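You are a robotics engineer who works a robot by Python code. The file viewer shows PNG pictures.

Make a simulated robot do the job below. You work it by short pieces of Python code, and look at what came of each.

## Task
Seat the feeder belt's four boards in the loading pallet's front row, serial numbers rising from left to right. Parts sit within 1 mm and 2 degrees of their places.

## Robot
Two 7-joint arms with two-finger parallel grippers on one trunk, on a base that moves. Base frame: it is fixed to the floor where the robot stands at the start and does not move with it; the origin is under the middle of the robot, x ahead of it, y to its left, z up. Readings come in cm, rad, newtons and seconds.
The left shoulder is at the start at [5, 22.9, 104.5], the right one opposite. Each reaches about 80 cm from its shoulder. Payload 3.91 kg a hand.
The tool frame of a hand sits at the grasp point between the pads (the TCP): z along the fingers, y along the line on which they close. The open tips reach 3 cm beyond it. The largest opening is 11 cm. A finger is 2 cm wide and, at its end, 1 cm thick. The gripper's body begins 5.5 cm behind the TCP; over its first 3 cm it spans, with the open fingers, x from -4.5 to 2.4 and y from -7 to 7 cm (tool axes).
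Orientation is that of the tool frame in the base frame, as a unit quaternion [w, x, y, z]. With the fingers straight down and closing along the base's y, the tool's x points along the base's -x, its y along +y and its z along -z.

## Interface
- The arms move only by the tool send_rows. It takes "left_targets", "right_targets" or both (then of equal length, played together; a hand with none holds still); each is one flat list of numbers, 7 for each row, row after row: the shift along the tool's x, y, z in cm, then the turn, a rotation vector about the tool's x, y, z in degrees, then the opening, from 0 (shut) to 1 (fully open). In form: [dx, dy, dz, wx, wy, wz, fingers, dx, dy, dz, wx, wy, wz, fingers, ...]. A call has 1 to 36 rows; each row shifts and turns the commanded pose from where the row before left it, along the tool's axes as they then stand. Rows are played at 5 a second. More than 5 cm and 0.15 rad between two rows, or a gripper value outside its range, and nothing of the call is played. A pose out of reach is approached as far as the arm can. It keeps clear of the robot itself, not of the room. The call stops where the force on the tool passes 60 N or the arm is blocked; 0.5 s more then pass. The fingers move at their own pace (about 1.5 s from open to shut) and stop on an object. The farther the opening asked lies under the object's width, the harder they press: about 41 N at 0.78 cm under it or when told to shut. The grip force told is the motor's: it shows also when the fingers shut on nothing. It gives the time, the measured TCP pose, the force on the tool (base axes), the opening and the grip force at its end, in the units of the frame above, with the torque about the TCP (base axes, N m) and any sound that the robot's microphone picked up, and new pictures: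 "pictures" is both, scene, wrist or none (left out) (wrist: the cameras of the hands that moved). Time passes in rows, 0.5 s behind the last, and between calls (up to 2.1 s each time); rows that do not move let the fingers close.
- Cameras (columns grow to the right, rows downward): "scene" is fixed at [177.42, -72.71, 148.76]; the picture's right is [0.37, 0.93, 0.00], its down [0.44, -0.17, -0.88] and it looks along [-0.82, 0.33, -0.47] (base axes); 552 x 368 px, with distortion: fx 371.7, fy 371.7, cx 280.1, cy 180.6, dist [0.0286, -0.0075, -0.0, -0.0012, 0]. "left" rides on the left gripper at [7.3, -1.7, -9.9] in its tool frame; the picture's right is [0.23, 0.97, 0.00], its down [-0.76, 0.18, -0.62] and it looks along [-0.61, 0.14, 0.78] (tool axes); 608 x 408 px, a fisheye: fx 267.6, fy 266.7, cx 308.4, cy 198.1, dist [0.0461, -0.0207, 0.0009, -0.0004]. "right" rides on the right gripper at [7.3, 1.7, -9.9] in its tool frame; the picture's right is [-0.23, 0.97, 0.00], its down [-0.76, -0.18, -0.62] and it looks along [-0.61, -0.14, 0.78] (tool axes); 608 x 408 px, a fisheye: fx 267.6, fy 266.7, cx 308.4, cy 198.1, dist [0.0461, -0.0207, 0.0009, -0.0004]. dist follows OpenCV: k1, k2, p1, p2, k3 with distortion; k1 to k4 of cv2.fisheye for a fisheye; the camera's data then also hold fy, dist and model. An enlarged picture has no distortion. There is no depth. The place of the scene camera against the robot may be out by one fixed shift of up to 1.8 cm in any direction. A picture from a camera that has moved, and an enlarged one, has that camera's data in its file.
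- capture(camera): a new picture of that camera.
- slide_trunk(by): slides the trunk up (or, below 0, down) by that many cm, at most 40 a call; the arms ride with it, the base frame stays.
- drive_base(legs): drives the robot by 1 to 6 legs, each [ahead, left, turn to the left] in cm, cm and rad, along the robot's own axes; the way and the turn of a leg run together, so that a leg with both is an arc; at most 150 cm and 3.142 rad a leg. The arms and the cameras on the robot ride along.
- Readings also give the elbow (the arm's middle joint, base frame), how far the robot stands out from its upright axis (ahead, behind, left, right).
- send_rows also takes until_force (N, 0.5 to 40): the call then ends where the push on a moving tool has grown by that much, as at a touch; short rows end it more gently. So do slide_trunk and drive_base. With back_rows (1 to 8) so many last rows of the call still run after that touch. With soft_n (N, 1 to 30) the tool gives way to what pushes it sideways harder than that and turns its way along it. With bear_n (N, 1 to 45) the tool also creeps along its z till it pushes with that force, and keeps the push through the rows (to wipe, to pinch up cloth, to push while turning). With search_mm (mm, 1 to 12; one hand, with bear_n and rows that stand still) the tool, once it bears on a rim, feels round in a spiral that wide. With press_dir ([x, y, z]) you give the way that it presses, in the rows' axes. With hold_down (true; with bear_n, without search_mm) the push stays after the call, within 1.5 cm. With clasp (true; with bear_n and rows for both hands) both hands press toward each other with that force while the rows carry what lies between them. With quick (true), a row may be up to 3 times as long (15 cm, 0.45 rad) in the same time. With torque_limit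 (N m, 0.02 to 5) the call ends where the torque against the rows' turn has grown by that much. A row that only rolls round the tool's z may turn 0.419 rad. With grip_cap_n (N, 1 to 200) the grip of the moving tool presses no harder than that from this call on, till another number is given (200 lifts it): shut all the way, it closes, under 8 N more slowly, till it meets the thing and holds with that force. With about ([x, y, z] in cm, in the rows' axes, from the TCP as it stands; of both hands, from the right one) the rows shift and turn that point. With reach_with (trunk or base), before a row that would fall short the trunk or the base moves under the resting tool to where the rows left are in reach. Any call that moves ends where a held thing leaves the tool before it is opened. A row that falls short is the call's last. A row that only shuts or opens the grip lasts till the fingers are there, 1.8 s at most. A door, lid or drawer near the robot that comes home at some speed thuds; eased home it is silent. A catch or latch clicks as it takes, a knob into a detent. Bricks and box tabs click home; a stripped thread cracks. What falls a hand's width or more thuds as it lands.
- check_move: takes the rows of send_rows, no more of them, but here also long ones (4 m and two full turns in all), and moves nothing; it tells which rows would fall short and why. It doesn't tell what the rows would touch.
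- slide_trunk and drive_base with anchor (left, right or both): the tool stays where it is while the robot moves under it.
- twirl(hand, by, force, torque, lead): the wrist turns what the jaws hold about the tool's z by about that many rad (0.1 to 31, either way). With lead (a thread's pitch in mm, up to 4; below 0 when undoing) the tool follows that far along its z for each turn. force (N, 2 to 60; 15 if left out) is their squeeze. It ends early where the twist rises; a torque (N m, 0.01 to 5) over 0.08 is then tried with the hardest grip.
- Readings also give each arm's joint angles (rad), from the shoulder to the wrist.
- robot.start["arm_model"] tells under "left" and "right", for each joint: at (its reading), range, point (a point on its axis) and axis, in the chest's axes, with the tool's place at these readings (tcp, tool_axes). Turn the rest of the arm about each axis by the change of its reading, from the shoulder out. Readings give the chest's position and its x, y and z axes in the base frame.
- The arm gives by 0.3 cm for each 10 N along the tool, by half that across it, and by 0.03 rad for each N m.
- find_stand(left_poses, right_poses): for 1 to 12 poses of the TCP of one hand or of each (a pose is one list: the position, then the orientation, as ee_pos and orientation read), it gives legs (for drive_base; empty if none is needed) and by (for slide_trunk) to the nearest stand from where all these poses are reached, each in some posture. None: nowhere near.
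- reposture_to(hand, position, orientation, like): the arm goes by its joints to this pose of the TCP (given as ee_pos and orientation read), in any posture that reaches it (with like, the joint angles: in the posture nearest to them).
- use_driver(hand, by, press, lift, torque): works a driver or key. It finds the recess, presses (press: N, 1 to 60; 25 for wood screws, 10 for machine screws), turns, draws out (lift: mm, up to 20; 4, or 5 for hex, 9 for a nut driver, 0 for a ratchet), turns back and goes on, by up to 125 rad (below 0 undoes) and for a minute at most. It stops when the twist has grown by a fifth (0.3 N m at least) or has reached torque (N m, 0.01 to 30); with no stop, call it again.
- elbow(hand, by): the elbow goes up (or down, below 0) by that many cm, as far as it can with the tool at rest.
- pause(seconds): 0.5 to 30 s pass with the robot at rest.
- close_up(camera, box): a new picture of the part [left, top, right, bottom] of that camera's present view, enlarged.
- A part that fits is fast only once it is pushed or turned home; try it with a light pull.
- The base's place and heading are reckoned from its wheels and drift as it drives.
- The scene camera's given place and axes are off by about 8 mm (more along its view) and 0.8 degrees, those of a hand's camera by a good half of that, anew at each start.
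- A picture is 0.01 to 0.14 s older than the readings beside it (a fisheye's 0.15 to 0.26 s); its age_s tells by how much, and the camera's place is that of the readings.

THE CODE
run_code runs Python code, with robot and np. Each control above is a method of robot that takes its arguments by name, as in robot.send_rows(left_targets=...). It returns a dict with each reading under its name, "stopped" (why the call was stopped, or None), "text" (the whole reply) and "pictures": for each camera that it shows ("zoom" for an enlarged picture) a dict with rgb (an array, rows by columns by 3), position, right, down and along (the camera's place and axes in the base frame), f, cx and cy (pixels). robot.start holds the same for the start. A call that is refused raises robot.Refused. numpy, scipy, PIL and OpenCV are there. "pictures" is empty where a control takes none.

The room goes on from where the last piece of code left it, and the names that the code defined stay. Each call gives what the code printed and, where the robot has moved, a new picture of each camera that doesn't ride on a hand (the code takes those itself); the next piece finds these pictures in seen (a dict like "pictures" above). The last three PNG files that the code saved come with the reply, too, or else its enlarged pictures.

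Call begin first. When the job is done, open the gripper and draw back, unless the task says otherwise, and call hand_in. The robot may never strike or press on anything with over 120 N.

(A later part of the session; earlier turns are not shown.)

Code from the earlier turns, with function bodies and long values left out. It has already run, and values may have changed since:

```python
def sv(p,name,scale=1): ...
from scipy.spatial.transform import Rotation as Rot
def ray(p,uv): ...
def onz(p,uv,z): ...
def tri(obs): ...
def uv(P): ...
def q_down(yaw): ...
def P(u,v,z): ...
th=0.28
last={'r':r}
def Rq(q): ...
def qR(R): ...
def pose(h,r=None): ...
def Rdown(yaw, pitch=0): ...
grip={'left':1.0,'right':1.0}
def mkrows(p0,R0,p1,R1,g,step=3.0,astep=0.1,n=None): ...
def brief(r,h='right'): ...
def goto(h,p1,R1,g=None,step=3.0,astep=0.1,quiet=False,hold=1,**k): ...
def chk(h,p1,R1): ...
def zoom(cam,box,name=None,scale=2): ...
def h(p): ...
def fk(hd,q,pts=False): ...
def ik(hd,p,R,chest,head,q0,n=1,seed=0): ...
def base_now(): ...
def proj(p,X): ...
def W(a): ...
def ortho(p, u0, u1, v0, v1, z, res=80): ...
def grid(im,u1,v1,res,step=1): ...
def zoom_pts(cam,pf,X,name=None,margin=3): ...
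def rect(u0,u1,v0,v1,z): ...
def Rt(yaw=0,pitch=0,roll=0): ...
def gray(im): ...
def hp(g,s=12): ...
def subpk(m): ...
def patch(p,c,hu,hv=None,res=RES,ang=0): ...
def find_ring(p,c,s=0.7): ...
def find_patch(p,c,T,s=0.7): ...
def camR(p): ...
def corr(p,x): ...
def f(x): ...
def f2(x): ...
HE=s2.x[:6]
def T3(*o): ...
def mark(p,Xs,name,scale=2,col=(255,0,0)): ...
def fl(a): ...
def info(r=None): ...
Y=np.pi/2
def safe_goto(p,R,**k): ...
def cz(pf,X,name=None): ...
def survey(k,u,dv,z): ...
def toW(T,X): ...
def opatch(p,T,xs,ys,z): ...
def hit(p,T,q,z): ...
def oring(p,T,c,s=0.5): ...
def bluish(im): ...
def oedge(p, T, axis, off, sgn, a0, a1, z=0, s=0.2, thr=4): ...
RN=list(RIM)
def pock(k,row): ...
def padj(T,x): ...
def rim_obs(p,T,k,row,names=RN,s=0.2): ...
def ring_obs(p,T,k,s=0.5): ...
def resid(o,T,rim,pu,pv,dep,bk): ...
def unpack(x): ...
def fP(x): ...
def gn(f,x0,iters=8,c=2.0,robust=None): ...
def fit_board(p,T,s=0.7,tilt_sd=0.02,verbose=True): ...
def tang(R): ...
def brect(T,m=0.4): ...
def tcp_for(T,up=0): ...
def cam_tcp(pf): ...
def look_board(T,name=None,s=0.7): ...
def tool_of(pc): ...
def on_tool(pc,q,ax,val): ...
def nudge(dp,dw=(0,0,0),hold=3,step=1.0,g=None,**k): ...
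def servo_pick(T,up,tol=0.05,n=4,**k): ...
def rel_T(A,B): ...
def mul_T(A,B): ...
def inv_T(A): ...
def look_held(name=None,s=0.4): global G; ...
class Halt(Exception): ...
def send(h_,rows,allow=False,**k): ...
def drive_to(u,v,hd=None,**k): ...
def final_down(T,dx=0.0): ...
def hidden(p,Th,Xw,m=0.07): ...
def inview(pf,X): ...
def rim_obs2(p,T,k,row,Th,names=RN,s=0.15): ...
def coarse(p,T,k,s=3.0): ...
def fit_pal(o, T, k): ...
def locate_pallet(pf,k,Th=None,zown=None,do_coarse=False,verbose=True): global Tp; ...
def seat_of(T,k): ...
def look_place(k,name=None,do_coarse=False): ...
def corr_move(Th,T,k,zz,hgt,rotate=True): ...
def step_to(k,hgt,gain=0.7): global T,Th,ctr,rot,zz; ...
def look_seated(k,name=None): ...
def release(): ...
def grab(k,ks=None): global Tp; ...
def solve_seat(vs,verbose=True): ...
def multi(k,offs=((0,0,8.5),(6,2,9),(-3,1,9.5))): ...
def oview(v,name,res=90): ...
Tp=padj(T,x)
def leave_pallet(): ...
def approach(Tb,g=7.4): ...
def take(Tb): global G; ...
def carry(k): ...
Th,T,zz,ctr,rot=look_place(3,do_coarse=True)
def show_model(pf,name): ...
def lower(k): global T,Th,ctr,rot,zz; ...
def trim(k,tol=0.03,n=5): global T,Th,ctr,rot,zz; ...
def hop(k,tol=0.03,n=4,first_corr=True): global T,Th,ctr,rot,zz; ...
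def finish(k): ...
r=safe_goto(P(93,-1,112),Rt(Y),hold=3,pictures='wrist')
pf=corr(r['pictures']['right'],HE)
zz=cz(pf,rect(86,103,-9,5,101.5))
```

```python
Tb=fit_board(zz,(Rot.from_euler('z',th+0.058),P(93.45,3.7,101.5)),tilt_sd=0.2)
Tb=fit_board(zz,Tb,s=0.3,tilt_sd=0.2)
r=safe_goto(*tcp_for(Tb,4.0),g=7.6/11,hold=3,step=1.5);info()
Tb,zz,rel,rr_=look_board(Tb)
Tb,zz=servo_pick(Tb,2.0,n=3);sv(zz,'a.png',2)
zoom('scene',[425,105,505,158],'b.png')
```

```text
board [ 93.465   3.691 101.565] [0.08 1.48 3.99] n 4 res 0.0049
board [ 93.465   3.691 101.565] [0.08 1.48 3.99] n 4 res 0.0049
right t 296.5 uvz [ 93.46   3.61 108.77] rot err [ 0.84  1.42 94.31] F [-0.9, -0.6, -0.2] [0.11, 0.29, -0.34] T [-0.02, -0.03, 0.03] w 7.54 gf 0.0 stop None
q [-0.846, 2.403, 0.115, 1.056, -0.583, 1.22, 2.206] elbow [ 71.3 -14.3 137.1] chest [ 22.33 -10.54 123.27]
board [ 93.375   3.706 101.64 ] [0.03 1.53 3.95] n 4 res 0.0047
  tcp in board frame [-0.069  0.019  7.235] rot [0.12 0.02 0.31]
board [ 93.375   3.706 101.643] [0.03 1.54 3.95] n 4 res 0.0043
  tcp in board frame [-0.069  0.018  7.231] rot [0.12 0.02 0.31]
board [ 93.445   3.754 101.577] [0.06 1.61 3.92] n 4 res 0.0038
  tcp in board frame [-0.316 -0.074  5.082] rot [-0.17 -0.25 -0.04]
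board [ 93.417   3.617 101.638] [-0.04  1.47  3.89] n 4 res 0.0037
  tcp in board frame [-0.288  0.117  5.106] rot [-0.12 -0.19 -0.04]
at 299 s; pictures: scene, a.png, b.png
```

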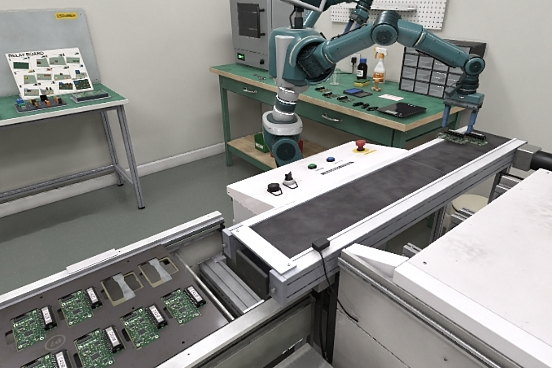

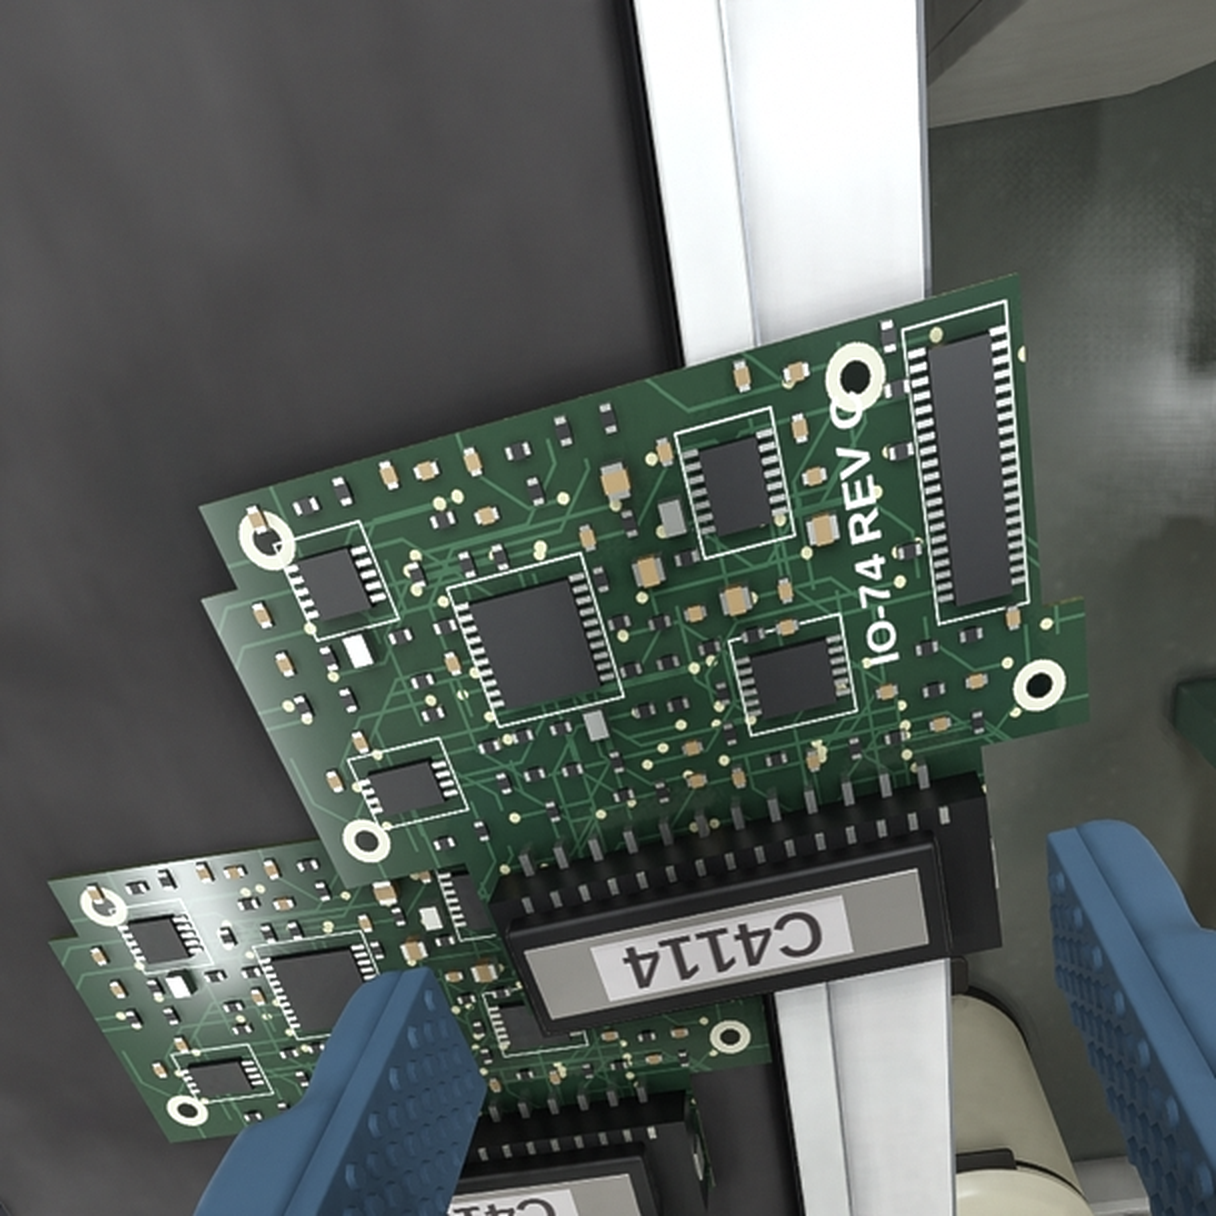

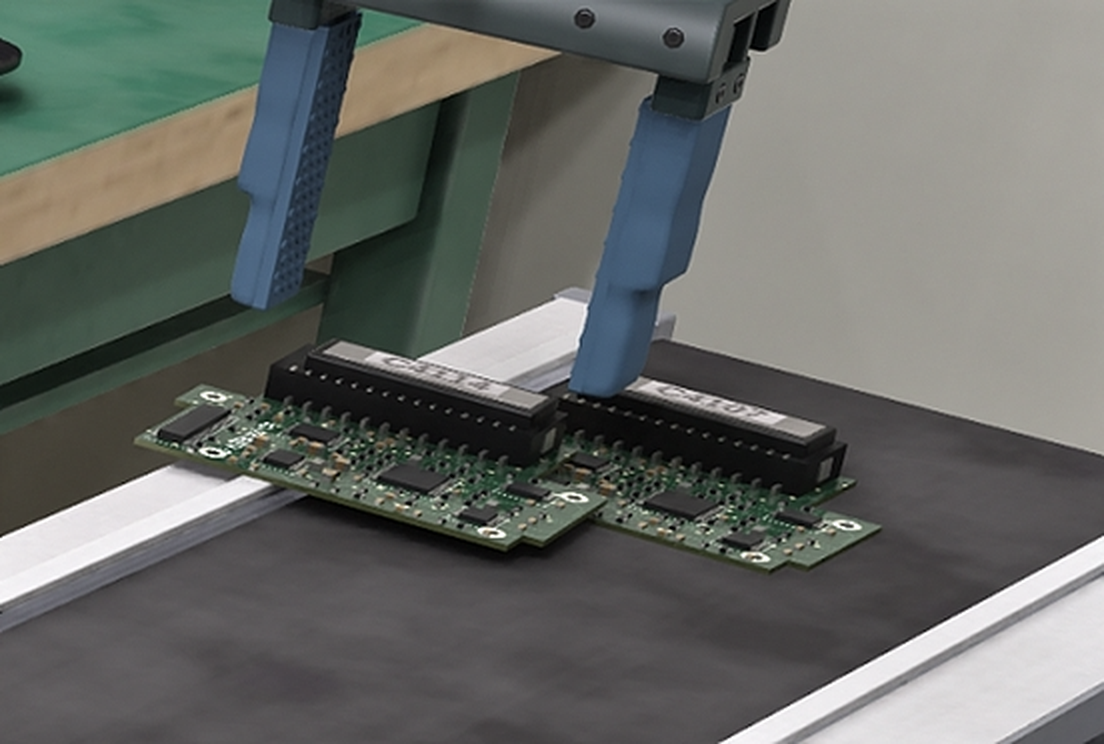

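```python
r=nudge([0,0,0],g=8.0/11,hold=2)
R,t=tool_of(zz);pd,Rd=tcp_for(Tb,0.55)
r=nudge(R.inv().apply(pd-t),step=0.3,until_force=3)
Tb,zz=final_down(Tb,0.02);brief(last['r'])
grip['right']=0.0;r=send('right',[0,0,0,0,0,0,0.0]*7,grip_cap_n=25);brief(r)
Tb,zz,rel,rr_=look_board(Tb);G=rel_T(tool_of(zz),Tb)
assert 6.3<r['right_width']<6.7
r=nudge([0,0,-0.8],step=0.2);brief(r)
T,pf,zz=look_held('a.png')
```

```text
board [ 93.433   3.683 101.647] [0.04 1.52 3.96] n 4 res 0.0036
  tcp in board frame [-0.257 -0.011  3.609] rot [ 0.09  0.01 -0.  ]
board [ 93.547   3.56  101.576] [-0.09  1.51  3.82] n 4 res 0.0034
  tcp in board frame [-0.234 -0.099  3.143] rot [ 0.09  0.   -0.  ]
right t 303.1 uvz [ 93.22   3.55 104.74] rot err [ 0.97  1.43 94.  ] F [-0.1, -0.4, -0.2] [-0.2, 0.34, -0.02] T [-0.02, -0.01, -0.01] w 8.0 gf 0.0 stop None
right t 305.3 uvz [ 93.22   3.55 104.74] rot err [ 0.97  1.43 94.  ] F [1.0, 0.5, 0.7] [0.06, -0.08, -0.01] T [0.02, -0.04, -0.01] w 6.49 gf 22.2 stop None
board [ 93.564   3.554 101.57 ] [-0.12  1.44  3.78] n 4 res 0.0037
  tcp in board frame [-0.237 -0.096  3.149] rot [0.12 0.07 0.03]
right t 306.8 uvz [ 93.24   3.39 105.49] rot err [ 0.97  1.43 93.9 ] F [-0.4, 0.2, 0.2] [0.05, 0.29, -0.04] T [-0.03, 0.0, 0.01] w 6.49 gf 21.6 stop None
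held: shift [ 0.    -0.001 -0.001] turn [-0.  0. -0.] | board [ 93.4    3.61 102.49] [0.07 1.45 3.87]
at 307 s; pictures: scene, a.png
```

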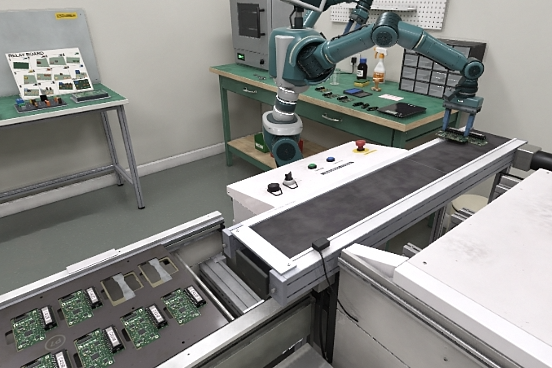

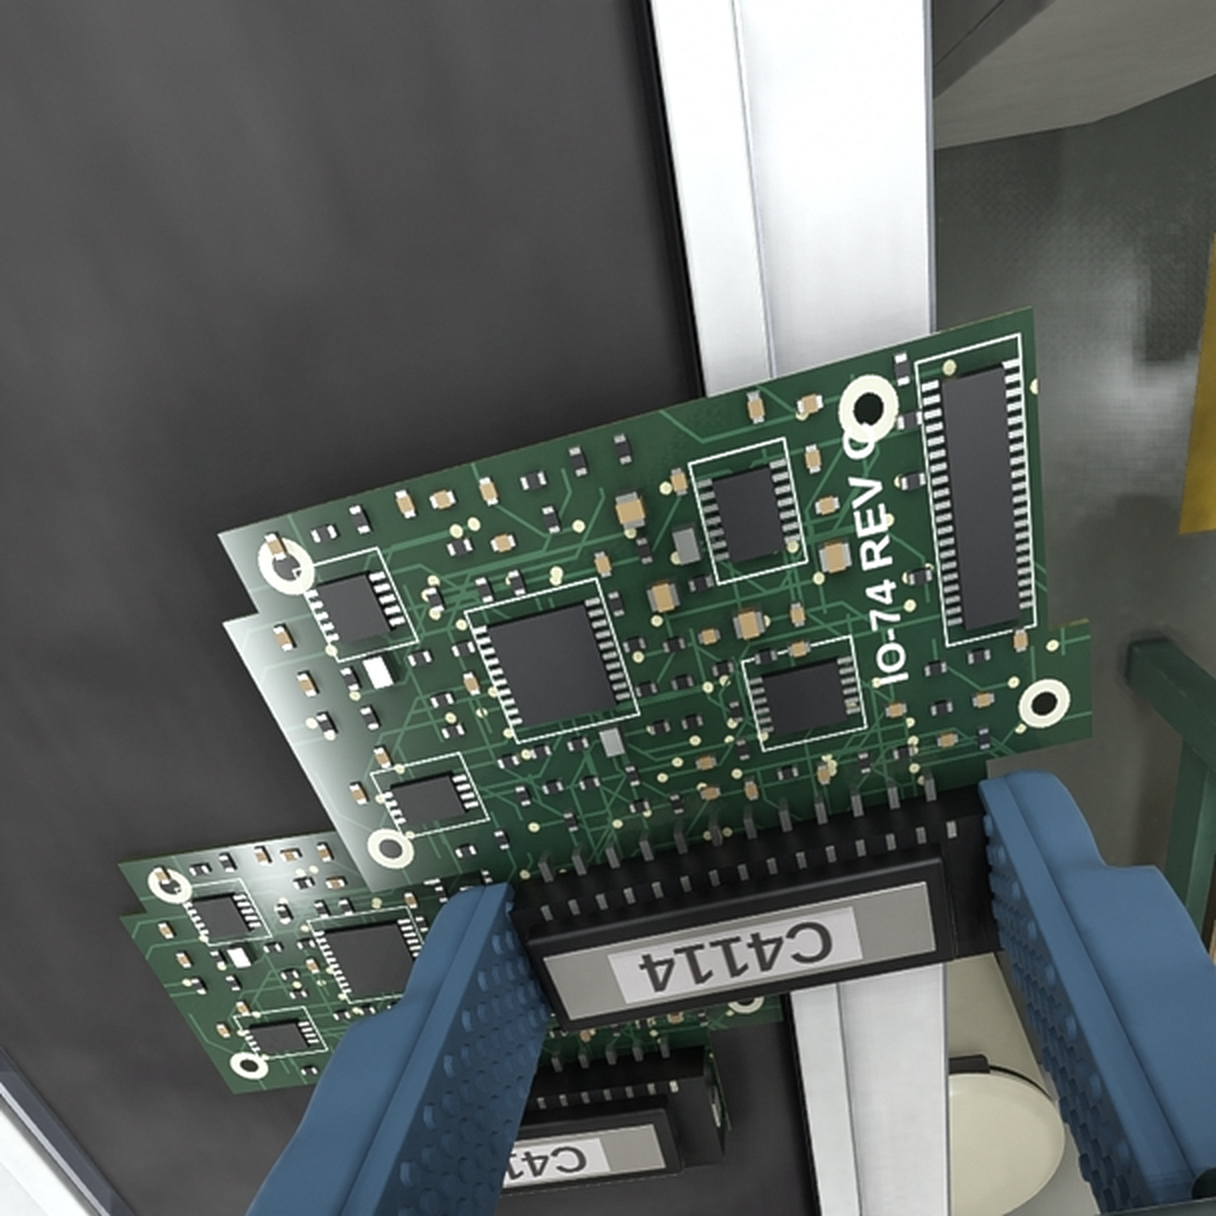

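```python
r=nudge([0,0,-0.8],step=0.4,hold=0)
r=safe_goto(P(98.5,-5,106.2),Rt(Y+0.14),step=0.8);info()
look_held()
drive_to(21.7,-40,0.85,until_force=15);brief(last['r'])
T,pf,zz=look_held()
def carry(k,up=2.0):
    r=nudge([0,0,-up],step=0.8,hold=1)
    drive_to(21,-77,until_force=15)
    brief(last['r']);look_held()
    safe_goto(P(88,-97,108.5),Rt(Y),step=1.0,quiet=True)
    s=uv(seat_of(Tp,k)[1])
    safe_goto(P(76,min(s[1]+2,-100),98),Rt(Y),step=1.0,quiet=True);info()
    safe_goto(P(s[0]-0.3,s[1],93),Rt(Y-0.02),step=1.0,hold=3);info()
carry(1)
Th,T,zz,ctr,rot=look_place(1,do_coarse=True)
pf=corr(robot.capture(camera='right')['pictures']['right'],HE);show_model(pf,'a.png')
```

```text
right t 311.0 uvz [ 98.54  -5.06 106.28] rot err [-0.13 -0.02 98.2 ] F [-1.2, 0.2, -0.3] None T [0.0, 0.0, -0.05] w 6.49 gf 22.0 stop None
q [-0.859, 2.246, 0.056, 0.949, -0.63, 1.21, 1.95] elbow [ 73.3 -18.1 134.6] chest [ 22.32 -10.55 123.27]
held: shift [-0.    -0.     0.003] turn [ 0.04 -0.    0.01] | board [ 98.84  -4.93 103.32] [ 0.02 -0.09  8.27]
base [ 21.22 -39.52 123.32] 0.847 None [51.5, 29.5, 48.2, 66.9] 318.9
right t 318.9 uvz [ 97.47 -45.55 106.5 ] rot err [-0.   -0.   89.74] F [-0.3, 0.6, 0.0] None T [0.0, -0.03, -0.02] w 6.49 gf 22.2 stop None
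held: shift [ 0.002  0.001 -0.001] turn [-0.01 -0.04 -0.02] | board [ 97.91 -45.36 103.28] [-0.07 -0.1  -0.28]
base [ 21.87 -76.18 123.36] 0.849 None [51.5, 29.5, 48.1, 66.9] 327.6
right t 327.6 uvz [ 97.99 -82.05 108.52] rot err [-0.13 -0.02 89.8 ] F [0.3, -0.4, -0.3] None T [-0.02, 0.03, 0.02] w 6.49 gf 21.8 stop None
held: shift [-0.001 -0.001  0.001] turn [0.02 0.03 0.01] | board [ 98.38 -81.99 105.36] [-0.04 -0.15 -0.12]
q [0.239, 2.265, -1.285, 1.934, -0.895, 0.595, 1.847] elbow [  58.4 -106.9  141.2] chest [ 21.79 -76.29 123.17]
right t 337.8 uvz [  70.94 -105.68   93.  ] rot err [ 0.02 -0.13 88.91] F [0.0, 0.5, -1.3] [0.18, -0.35, -0.32] T [0.03, 0.01, 0.0] w 6.49 gf 21.8 stop None
q [0.188, 2.213, -1.464, 2.03, -0.953, 0.335, 1.861] elbow [  60.  -106.9  139.8] chest [ 21.8  -76.3  123.17]
held: shift [-0.001 -0.004 -0.001] turn [-0.01 -0.    0.01] | board [  71.27 -105.47   89.98] [ 0.1  -0.14 -1.12]
  pallet [  70.79 -106.59   85.26] [ 0.04  0.02 -1.88] rings 7 med 0.002 edges [('right10', 0.02), ('left20', -0.12), ('left20', -0.11), ('left20', -0.11), ('left20', -0.11)] good 9
  board centre vs seat [0.471 1.146 4.856] rot [ 0.06 -0.16  0.76]
at 338 s; pictures: scene, a.png
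```

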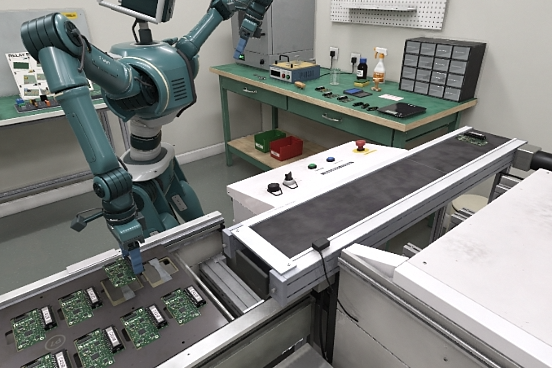

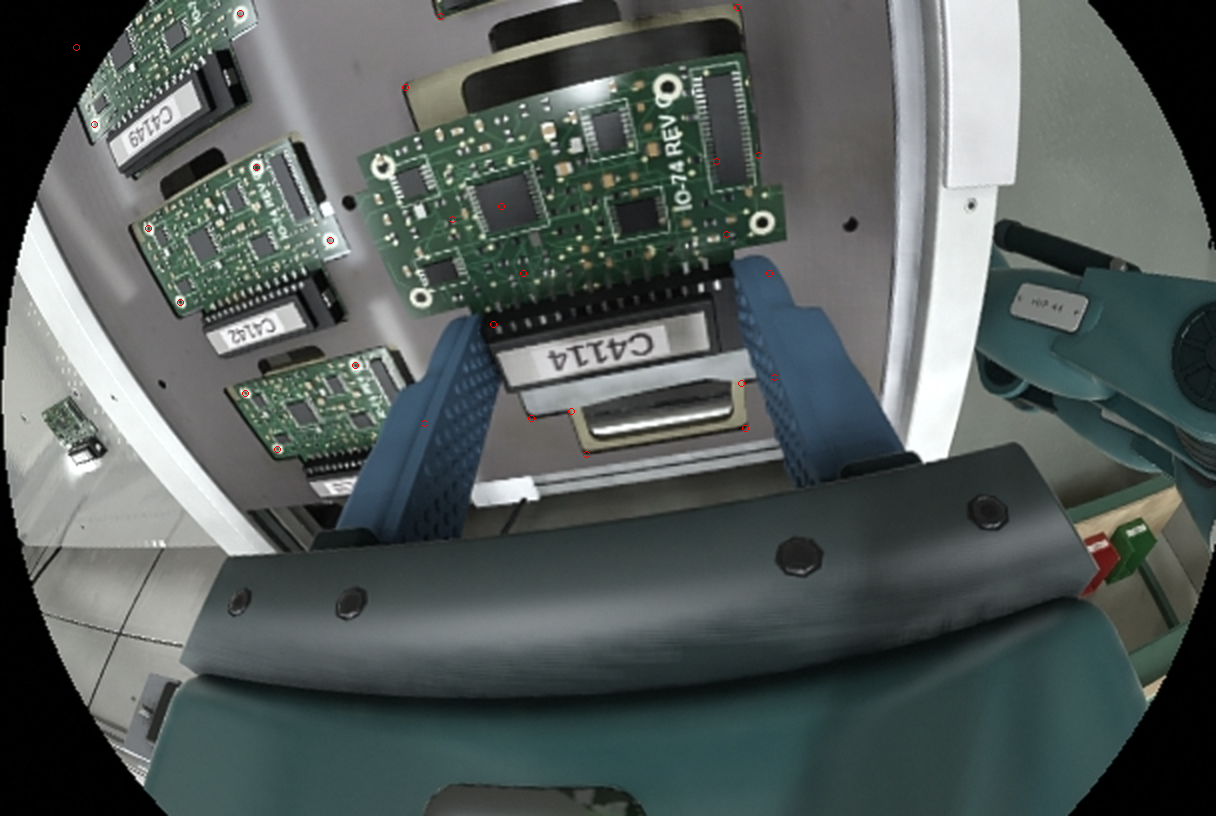

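```python
r=robot.elbow(hand='right',by=-6);last['r']=r;brief(r);info()
filled={2,3}
_rim2=rim_obs2
def rim_obs2(p,T,k,row,Th,names=RN,s=0.15):
    if names==['left'] and k in filled: return []
    return _rim2(p,T,k,row,Th,names,s)
Th,T,zz,ctr,rot=look_place(1)
def lower(k):
    global Th,T,zz,ctr,rot
    dp,dw=corr_move(Th,T,k,zz,2.2);r=nudge(dp,dw,step=0.6,until_force=4)
    Th,T,zz,ctr,rot=look_place(k)
    dp,dw=corr_move(Th,T,k,zz,1.2,rotate=abs(rot).max()>0.3);r=nudge(dp,dw,step=0.3,until_force=4)
    Th,T,zz,ctr,rot=look_place(k)
    step_to(k,0.75,gain=0.6)
    for i in range(4):
        step_to(k,0.42,gain=0.6)
        if abs(ctr[:2]).max()<0.06: break
    assert abs(ctr[:2]).max()<0.08 and abs(rot).max()<0.5
    step_to(k,0.16,gain=0.5)
    assert abs(ctr[:2]).max()<0.1 and ctr[2]<0.25
    step_to(k,0.02,gain=0.3)
    sv(zz,'a.png',2)
lower(1)
```

```text
right t 339.3 uvz [  70.95 -105.7    93.02] rot err [-0.09 -0.27 88.91] F [0.4, -0.6, -0.6] None T [0.01, 0.01, -0.03] w 6.49 gf 22.5 stop None
q [0.85, 2.225, -1.737, 2.03, -1.452, 0.716, 2.152] elbow [  52.8 -114.5  134.1] chest [ 21.79 -76.3  123.2 ]
held: shift [-0.     0.004  0.003] turn [0.02 0.02 0.  ] | board [  71.28 -105.48   89.99] [ 0.12 -0.18 -1.12]
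  pallet [  70.79 -106.62   85.28] [ 0.01 -0.06 -1.89] rings 7 med 0.001 edges [('near11', 0.02)] good 9
  board centre vs seat [0.492 1.153 4.848] rot [ 0.11 -0.12  0.77]
held: shift [ 0.002 -0.001 -0.002] turn [-0.   -0.01 -0.  ] | board [  70.79 -106.57   87.21] [-0.05 -0.01 -2.13]
  pallet [  70.71 -106.42   85.13] [-0.06  0.06 -1.88] rings 7 med 0.002 edges [] good 9
  board centre vs seat [ 0.073 -0.151  2.22 ] rot [ 0.02 -0.07 -0.25]
held: shift [-0.002  0.     0.002] turn [0. 0. 0.] | board [  70.57 -106.44   86.15] [ 0.07 -0.02 -2.15]
  pallet [  70.62 -106.44   85.05] [ 0.03  0.03 -1.92] rings 7 med 0.002 edges [] good 8
  board centre vs seat [-0.054 -0.001  1.233] rot [ 0.04 -0.05 -0.23]
F [0.07, 0.19, -0.34] [-0.1, 0.7, -0.2] None
held: shift [0.001 0.    0.   ] turn [ 0.01 -0.   -0.  ] | board [  70.68 -106.59   85.77] [ 0.07  0.04 -2.16]
  pallet [  70.69 -106.58   85.16] [ 0.06  0.07 -1.91] rings 7 med 0.002 edges [] good 11
  board centre vs seat [-0.022 -0.007  0.745] rot [ 0.02 -0.02 -0.25]
F [-0.27, -0.07, -0.34] [-0.4, -0.2, -0.7] None
held: shift [0. 0. 0.] turn [-0.   -0.01  0.  ] | board [  70.56 -106.59   85.45] [ 0.07 -0.12 -2.14]
  pallet [  70.59 -106.58   85.16] [ 0.05 -0.11 -1.88] rings 7 med 0.002 edges [] good 12
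  board centre vs seat [-0.042 -0.006  0.434] rot [ 0.02 -0.01 -0.26]
F [0.15, 0.23, -0.21] [1.0, 0.3, -0.8] None
held: shift [-0.    -0.    -0.002] turn [-0.01  0.02  0.  ] | board [  70.65 -106.4    85.23] [-0.09  0.02 -2.16]
  pallet [  70.67 -106.4    85.18] [-0.08  0.01 -1.88] rings 7 med 0.003 edges [] good 17
  board centre vs seat [-0.035 -0.005  0.181] rot [-0.    0.01 -0.28]
F [0.16, -0.45, -0.24] [-0.6, 0.0, -1.1] None
held: shift [ 0.    -0.     0.002] turn [ 0.01 -0.01 -0.  ] | board [  70.77 -106.69   85.1 ] [-0.01 -0.11 -2.21]
  pallet [  70.8  -106.68   85.17] [-0.05 -0.1  -1.95] rings 7 med 0.002 edges [] good 17
  board centre vs seat [-0.039 -0.006  0.064] rot [ 0.04 -0.01 -0.26]
at 349 s; pictures: scene, a.png
```

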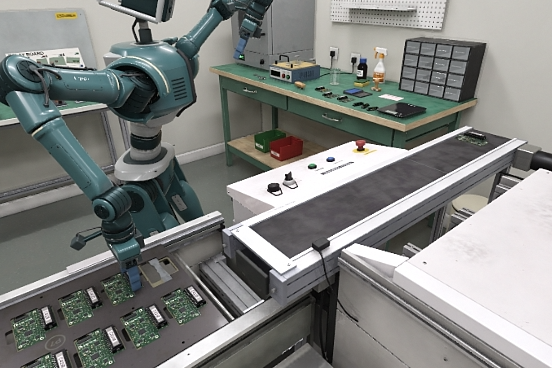

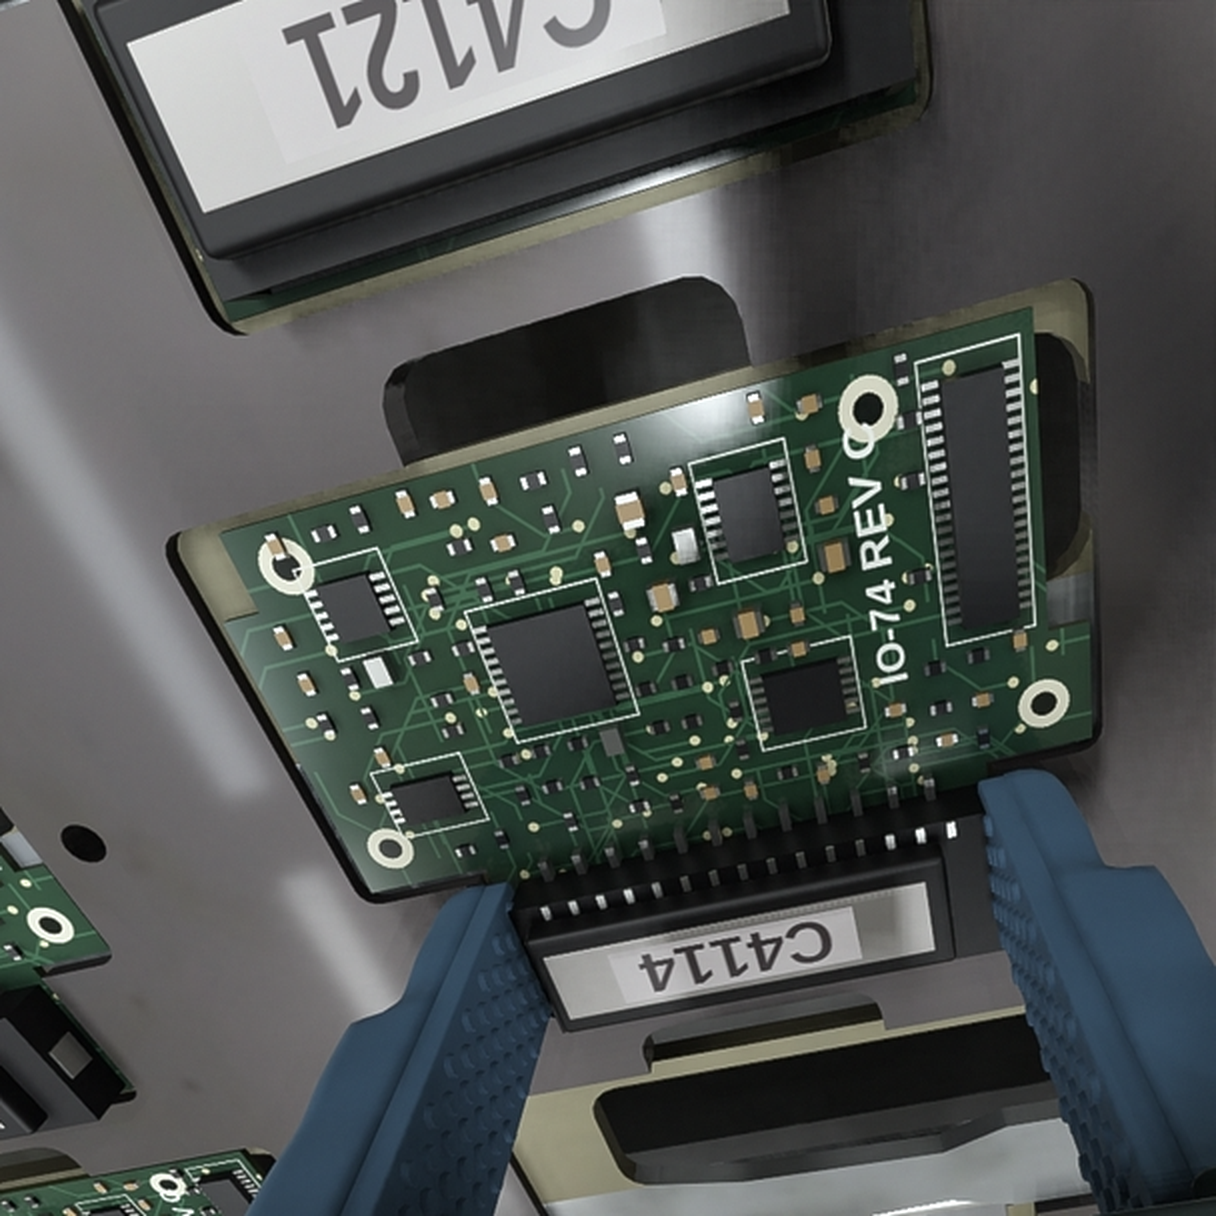

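```python
hop(1,tol=0.028)
```

```text
F [0.0, 0.34, 0.48]
held: shift [-0.001  0.    -0.002] turn [-0.02  0.01 -0.  ] | board [  70.82 -106.42   85.01] [-0.11 -0.16 -2.28]
  pallet [  70.77 -106.48   85.14] [-0.03 -0.11 -1.98] rings 7 med 0.003 edges [] good 16
  board centre vs seat [0.026 0.057 0.009] rot [-0.08 -0.05 -0.3 ]
F [-0.18, -0.05, -0.02]
held: shift [ 0.001 -0.     0.002] turn [0.01 0.   0.  ] | board [  70.8  -106.53   85.  ] [ 0.05 -0.15 -2.11]
  pallet [  70.79 -106.55   85.12] [ 0.06 -0.14 -1.82] rings 7 med 0.003 edges [('right10', 0.13)] good 14
  board centre vs seat [-0.004  0.017  0.016] rot [-0.   -0.01 -0.28]
at 353 s; pictures: scene, a.png
```

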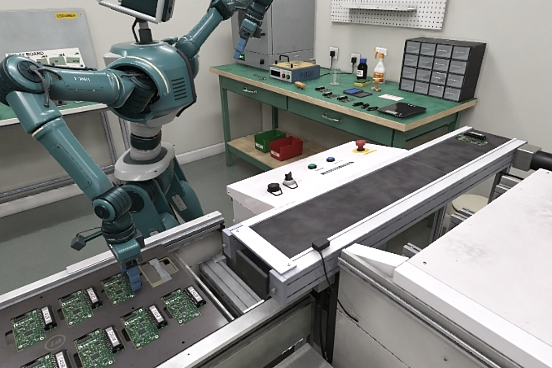

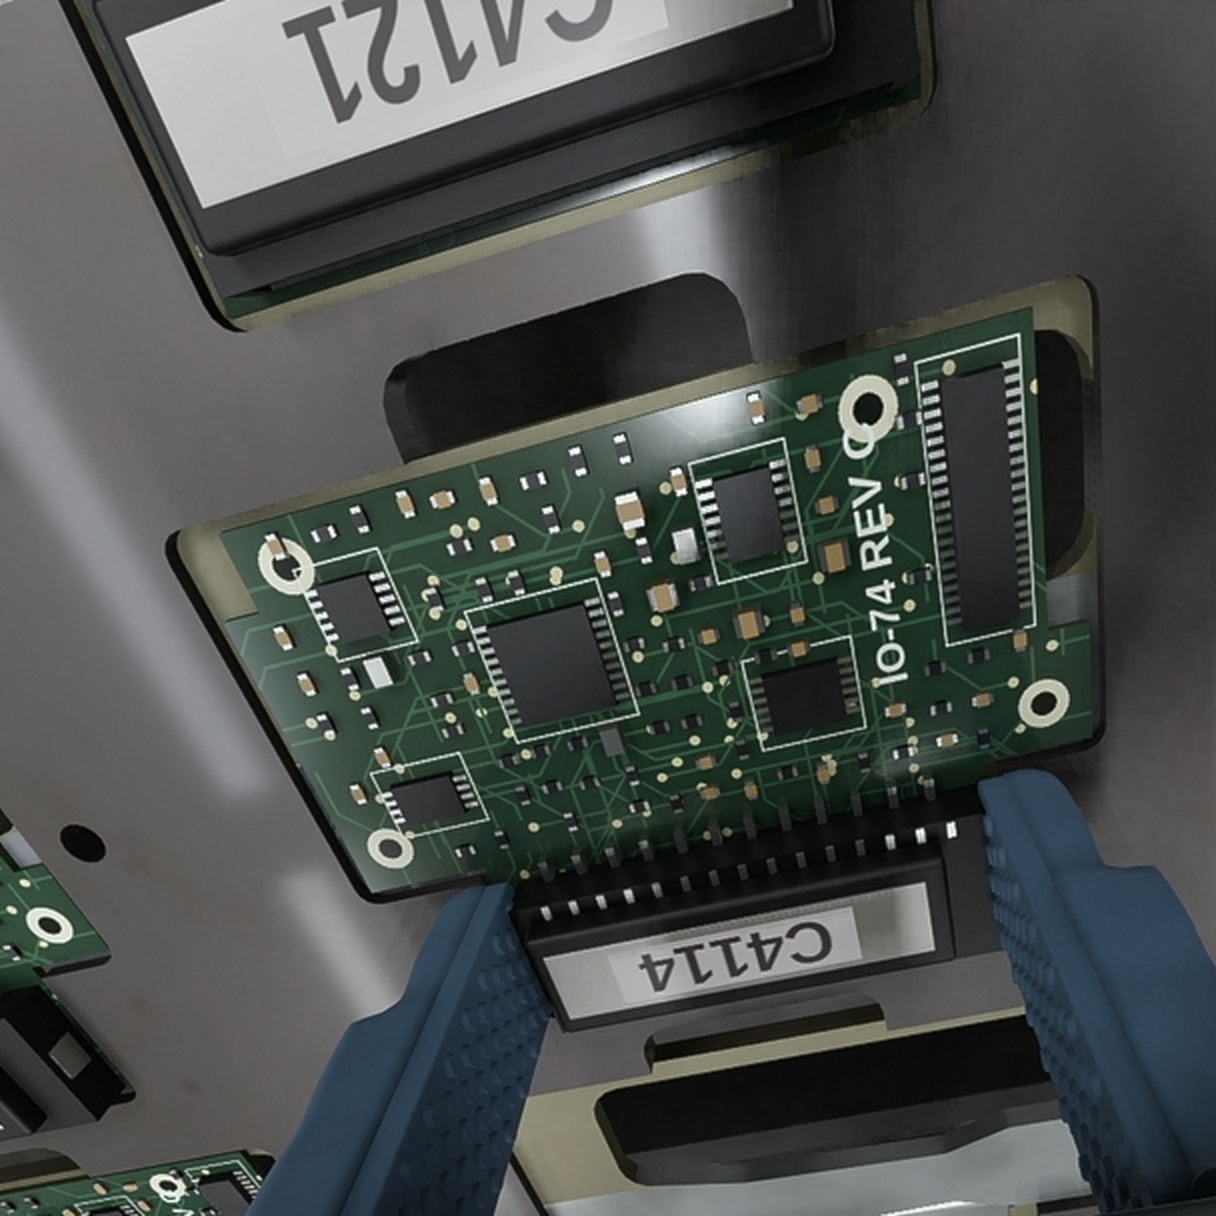

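```python
res1=finish(1);filled.add(1)
```

```text
right t 355.6 uvz [  70.41 -106.55   88.02] rot err [ 0.14 -0.11 87.76] F [0.0, 0.0, 0.1] [-0.06, -0.08, 0.12] T [-0.04, -0.04, 0.01] w 7.47 gf 0.1 stop None
  pallet [  70.75 -106.56   85.17] [ 0.05 -0.12 -1.93] rings 11 med 0.004 edges [('right10', 0.14), ('near11', 0.06)] good 18
SEAT 1 centre [ 0.003  0.018 -0.001] rot [-0.13 -0.1  -0.27]
MULTI seat 1 centre [-0.003  0.013  0.002] rot [-0.08 -0.09 -0.23] [(31, 4, 0.0053, 0.004), (30, 5, 0.0077, 0.0044)]
at 361 s; pictures: scene, a.png
```

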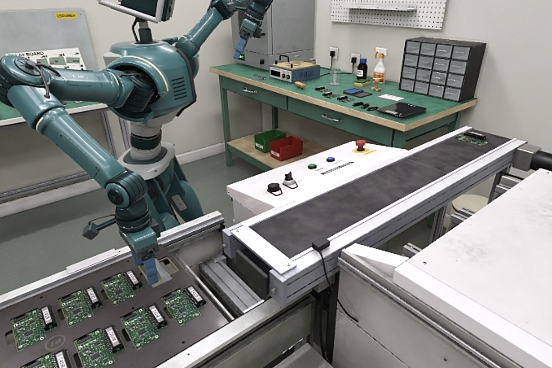

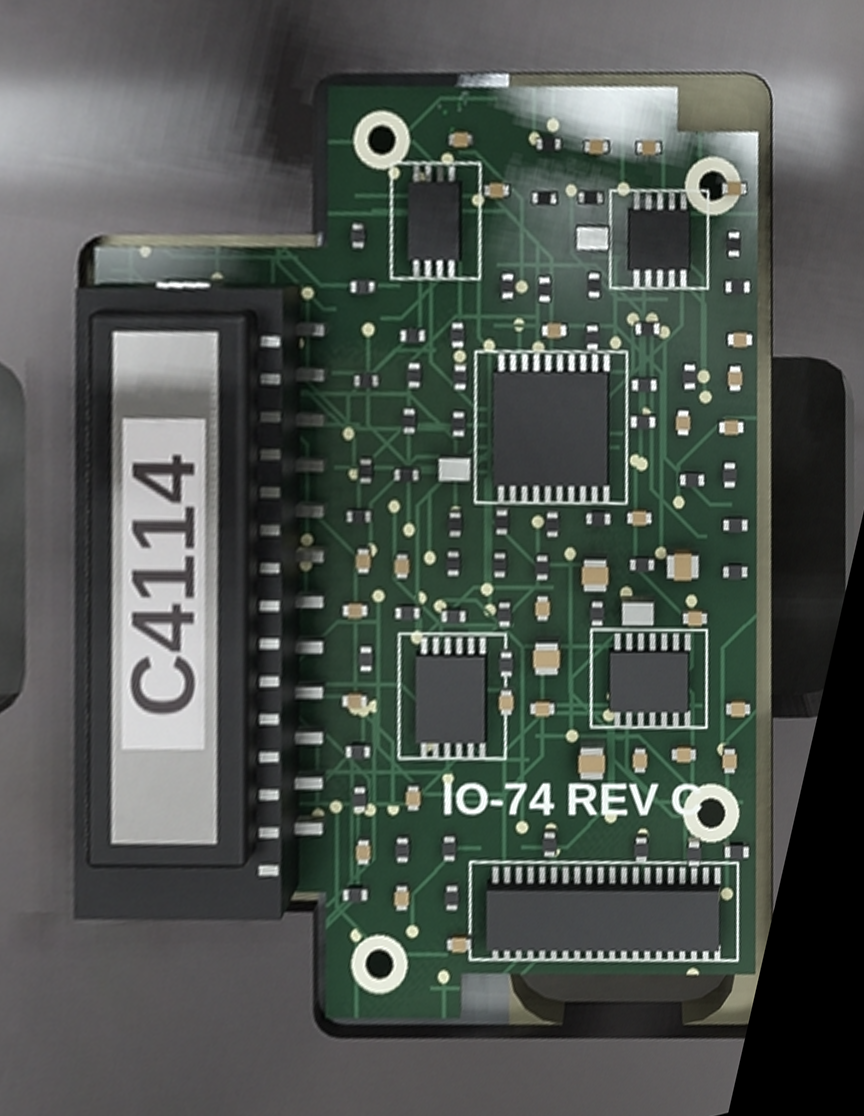

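```python
leave_pallet()
r=safe_goto(P(90,-80,114),Rt(Y))
drive_to(22,-30,1.0,until_force=15)
drive_to(23.8,-7,until_force=15)
r=safe_goto(P(96,5,111),Rt(Y),hold=3,pictures='wrist');info()
pf=corr(r['pictures']['right'],HE);sv(pf,'a.png',2)
zz=cz(pf,rect(92,106,-2,11,101))
grid(ortho(zz,90,108,-3,13,101.04,60),108,13,60).save('b.png')
```

```text
right t 365.0 uvz [ 93.83 -83.77 111.65] rot err [-0.5  -0.07 90.06] F [0.3, -0.1, 0.2] None T [0.02, -0.02, -0.01] w 7.47 gf 0.0 stop None
q [1.016, 1.26, -0.541, 1.23, -1.92, 1.969, 2.229] elbow [ 70.7 -99.4 119.3] chest [ 21.8  -76.19 123.66]
right t 365.9 uvz [ 90.16 -80.43 114.16] rot err [ 0.25  0.04 89.8 ] F [0.9, 0.2, 0.7] None T [-0.03, 0.0, 0.0] w 7.47 gf 0.2 stop None
base [ 22.14 -30.42 123.35] 0.993 None [47.5, 29.5, 48.2, 59.8] 377.0
base [ 23.7   -6.94 123.36] 0.993 None [47.6, 29.5, 48.2, 59.8] 382.4
right t 383.6 uvz [ 96.15   4.96 111.19] rot err [-0.29  0.22 89.97] F [-0.1, -0.1, 0.4] [0.41, 0.23, -0.16] T [0.01, 0.04, 0.01] w 7.47 gf 0.1 stop None
q [1.302, 1.042, -0.838, 1.047, -1.96, 1.925, 2.449] elbow [ 76.5 -15.5 120.5] chest [ 23.74  -7.04 123.73]
at 384 s; pictures: scene, a.png, b.png
```

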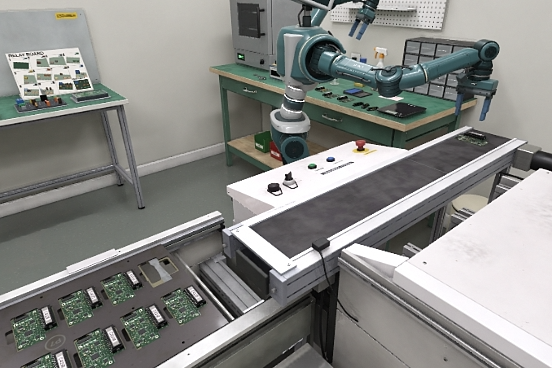

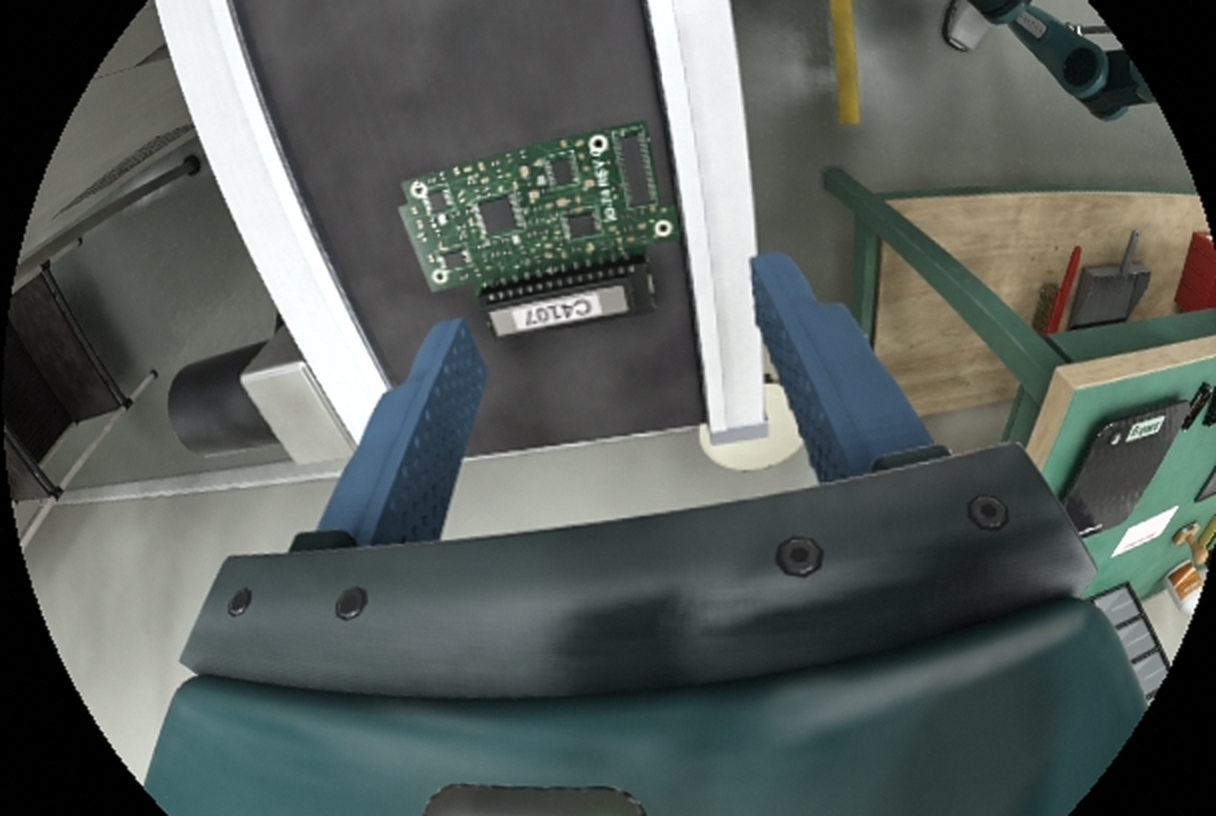

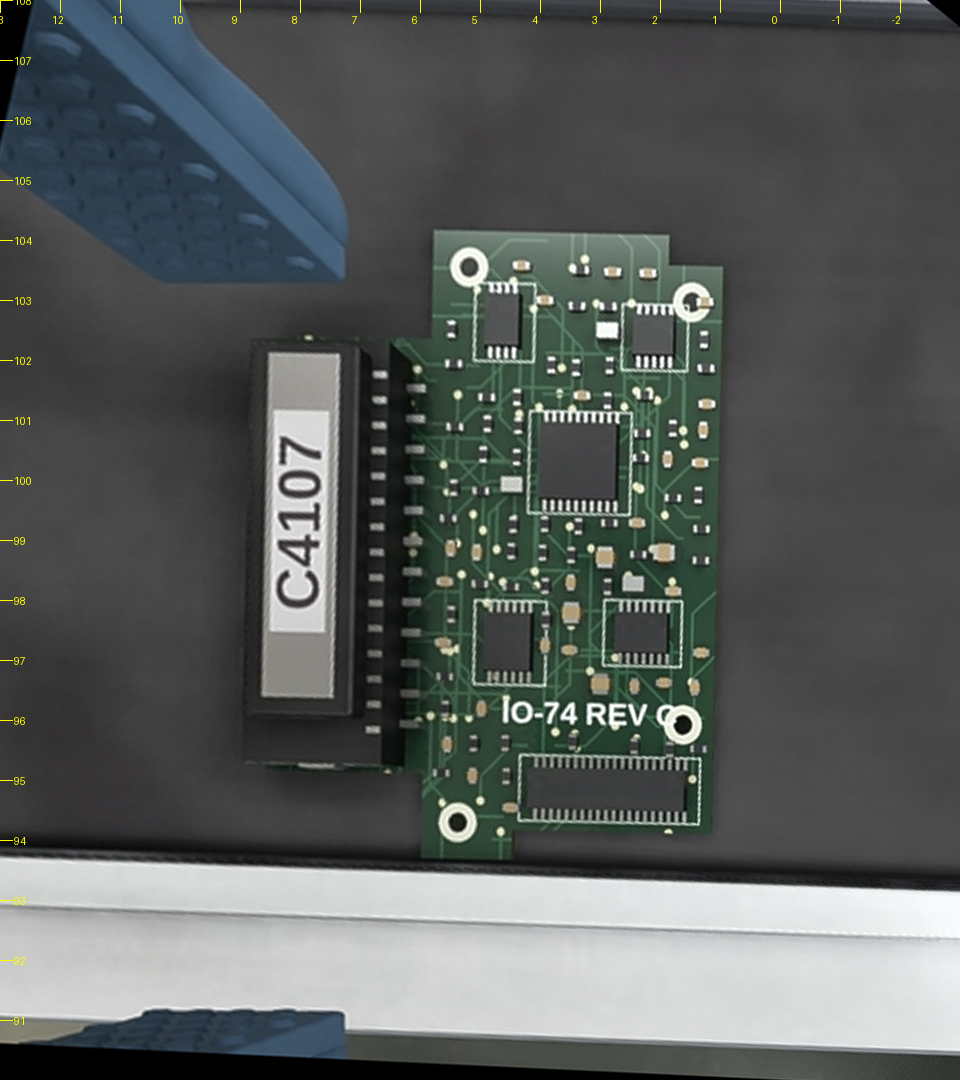

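```python
r=robot.elbow(hand='right',by=8);last['r']=r;brief(r);info()
Tb=fit_board(zz,(Rot.from_euler('z',th-0.022),P(98.93,7.27,101.04)),tilt_sd=0.003)
Tb,zz=approach(Tb,g=7.3);info()
T,pf,zz=take(Tb)
```

```text
right t 385.4 uvz [ 95.97   4.98 111.01] rot err [-0.27  0.09 89.97] F [-0.4, 0.2, 0.7] None T [0.0, 0.0, 0.02] w 7.47 gf 0.0 stop None
q [1.881, 1.108, -1.855, 1.051, -1.452, 1.637, 2.491] elbow [ 76.1 -17.5 128. ] chest [ 23.72  -7.06 123.76]
board [ 98.917   7.268 101.074] [-0.06 -0.22 -1.31] n 4 res 0.0044
board [ 98.791   7.217 100.983] [-0.02 -0.1  -1.42] n 4 res 0.0038
  tcp in board frame [-0.246  0.037  5.449] rot [ 0.23 -0.08  0.27]
board [ 98.838   7.395 101.129] [ 0.03 -0.2  -1.36] n 4 res 0.0038
  tcp in board frame [-0.237  0.001  4.729] rot [-0.07  0.13 -0.14]
board [ 99.002   7.287 101.124] [-0.01 -0.17 -1.43] n 4 res 0.0033
  tcp in board frame [-0.181  0.094  3.554] rot [-0.02  0.1  -0.09]
board [ 99.036   7.218 101.092] [-0.01 -0.21 -1.31] n 4 res 0.0034
  tcp in board frame [-0.187 -0.06   3.136] rot [-0.05  0.08 -0.1 ]
right t 390.8 uvz [ 98.51   7.1  104.17] rot err [-0.14  0.11 88.5 ] F [0.1, 0.0, -0.6] [-0.38, 0.08, -0.06] T [-0.02, 0.01, 0.03] w 7.26 gf 0.0 stop None
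q [1.688, 0.983, -1.845, 0.817, -1.403, 1.489, 2.409] elbow [ 76.5 -13.2 125.4] chest [ 23.73  -7.05 123.75]
right t 392.6 uvz [ 98.51   7.09 104.18] rot err [-0.14  0.11 88.5 ] F [0.4, 0.2, -0.3] [0.01, 0.16, 0.14] T [-0.03, 0.0, -0.02] w 6.49 gf 23.3 stop None
board [ 99.08    7.215 101.087] [-0.02 -0.25 -1.46] n 4 res 0.0030
  tcp in board frame [-0.236 -0.061  3.149] rot [-0.05  0.15  0.06]
right t 395.0 uvz [ 98.84   7.32 105.59] rot err [-0.14  0.11 88.5 ] F [0.5, 0.2, -0.4] [0.21, 0.23, -0.41] T [0.02, -0.02, -0.01] w 6.49 gf 23.4 stop None
held: shift [-0.001 -0.002 -0.002] turn [-0. -0.  0.] | board [ 99.18   7.37 102.45] [-0.12 -0.22 -1.43]
at 395 s; pictures: scene, a.png
```

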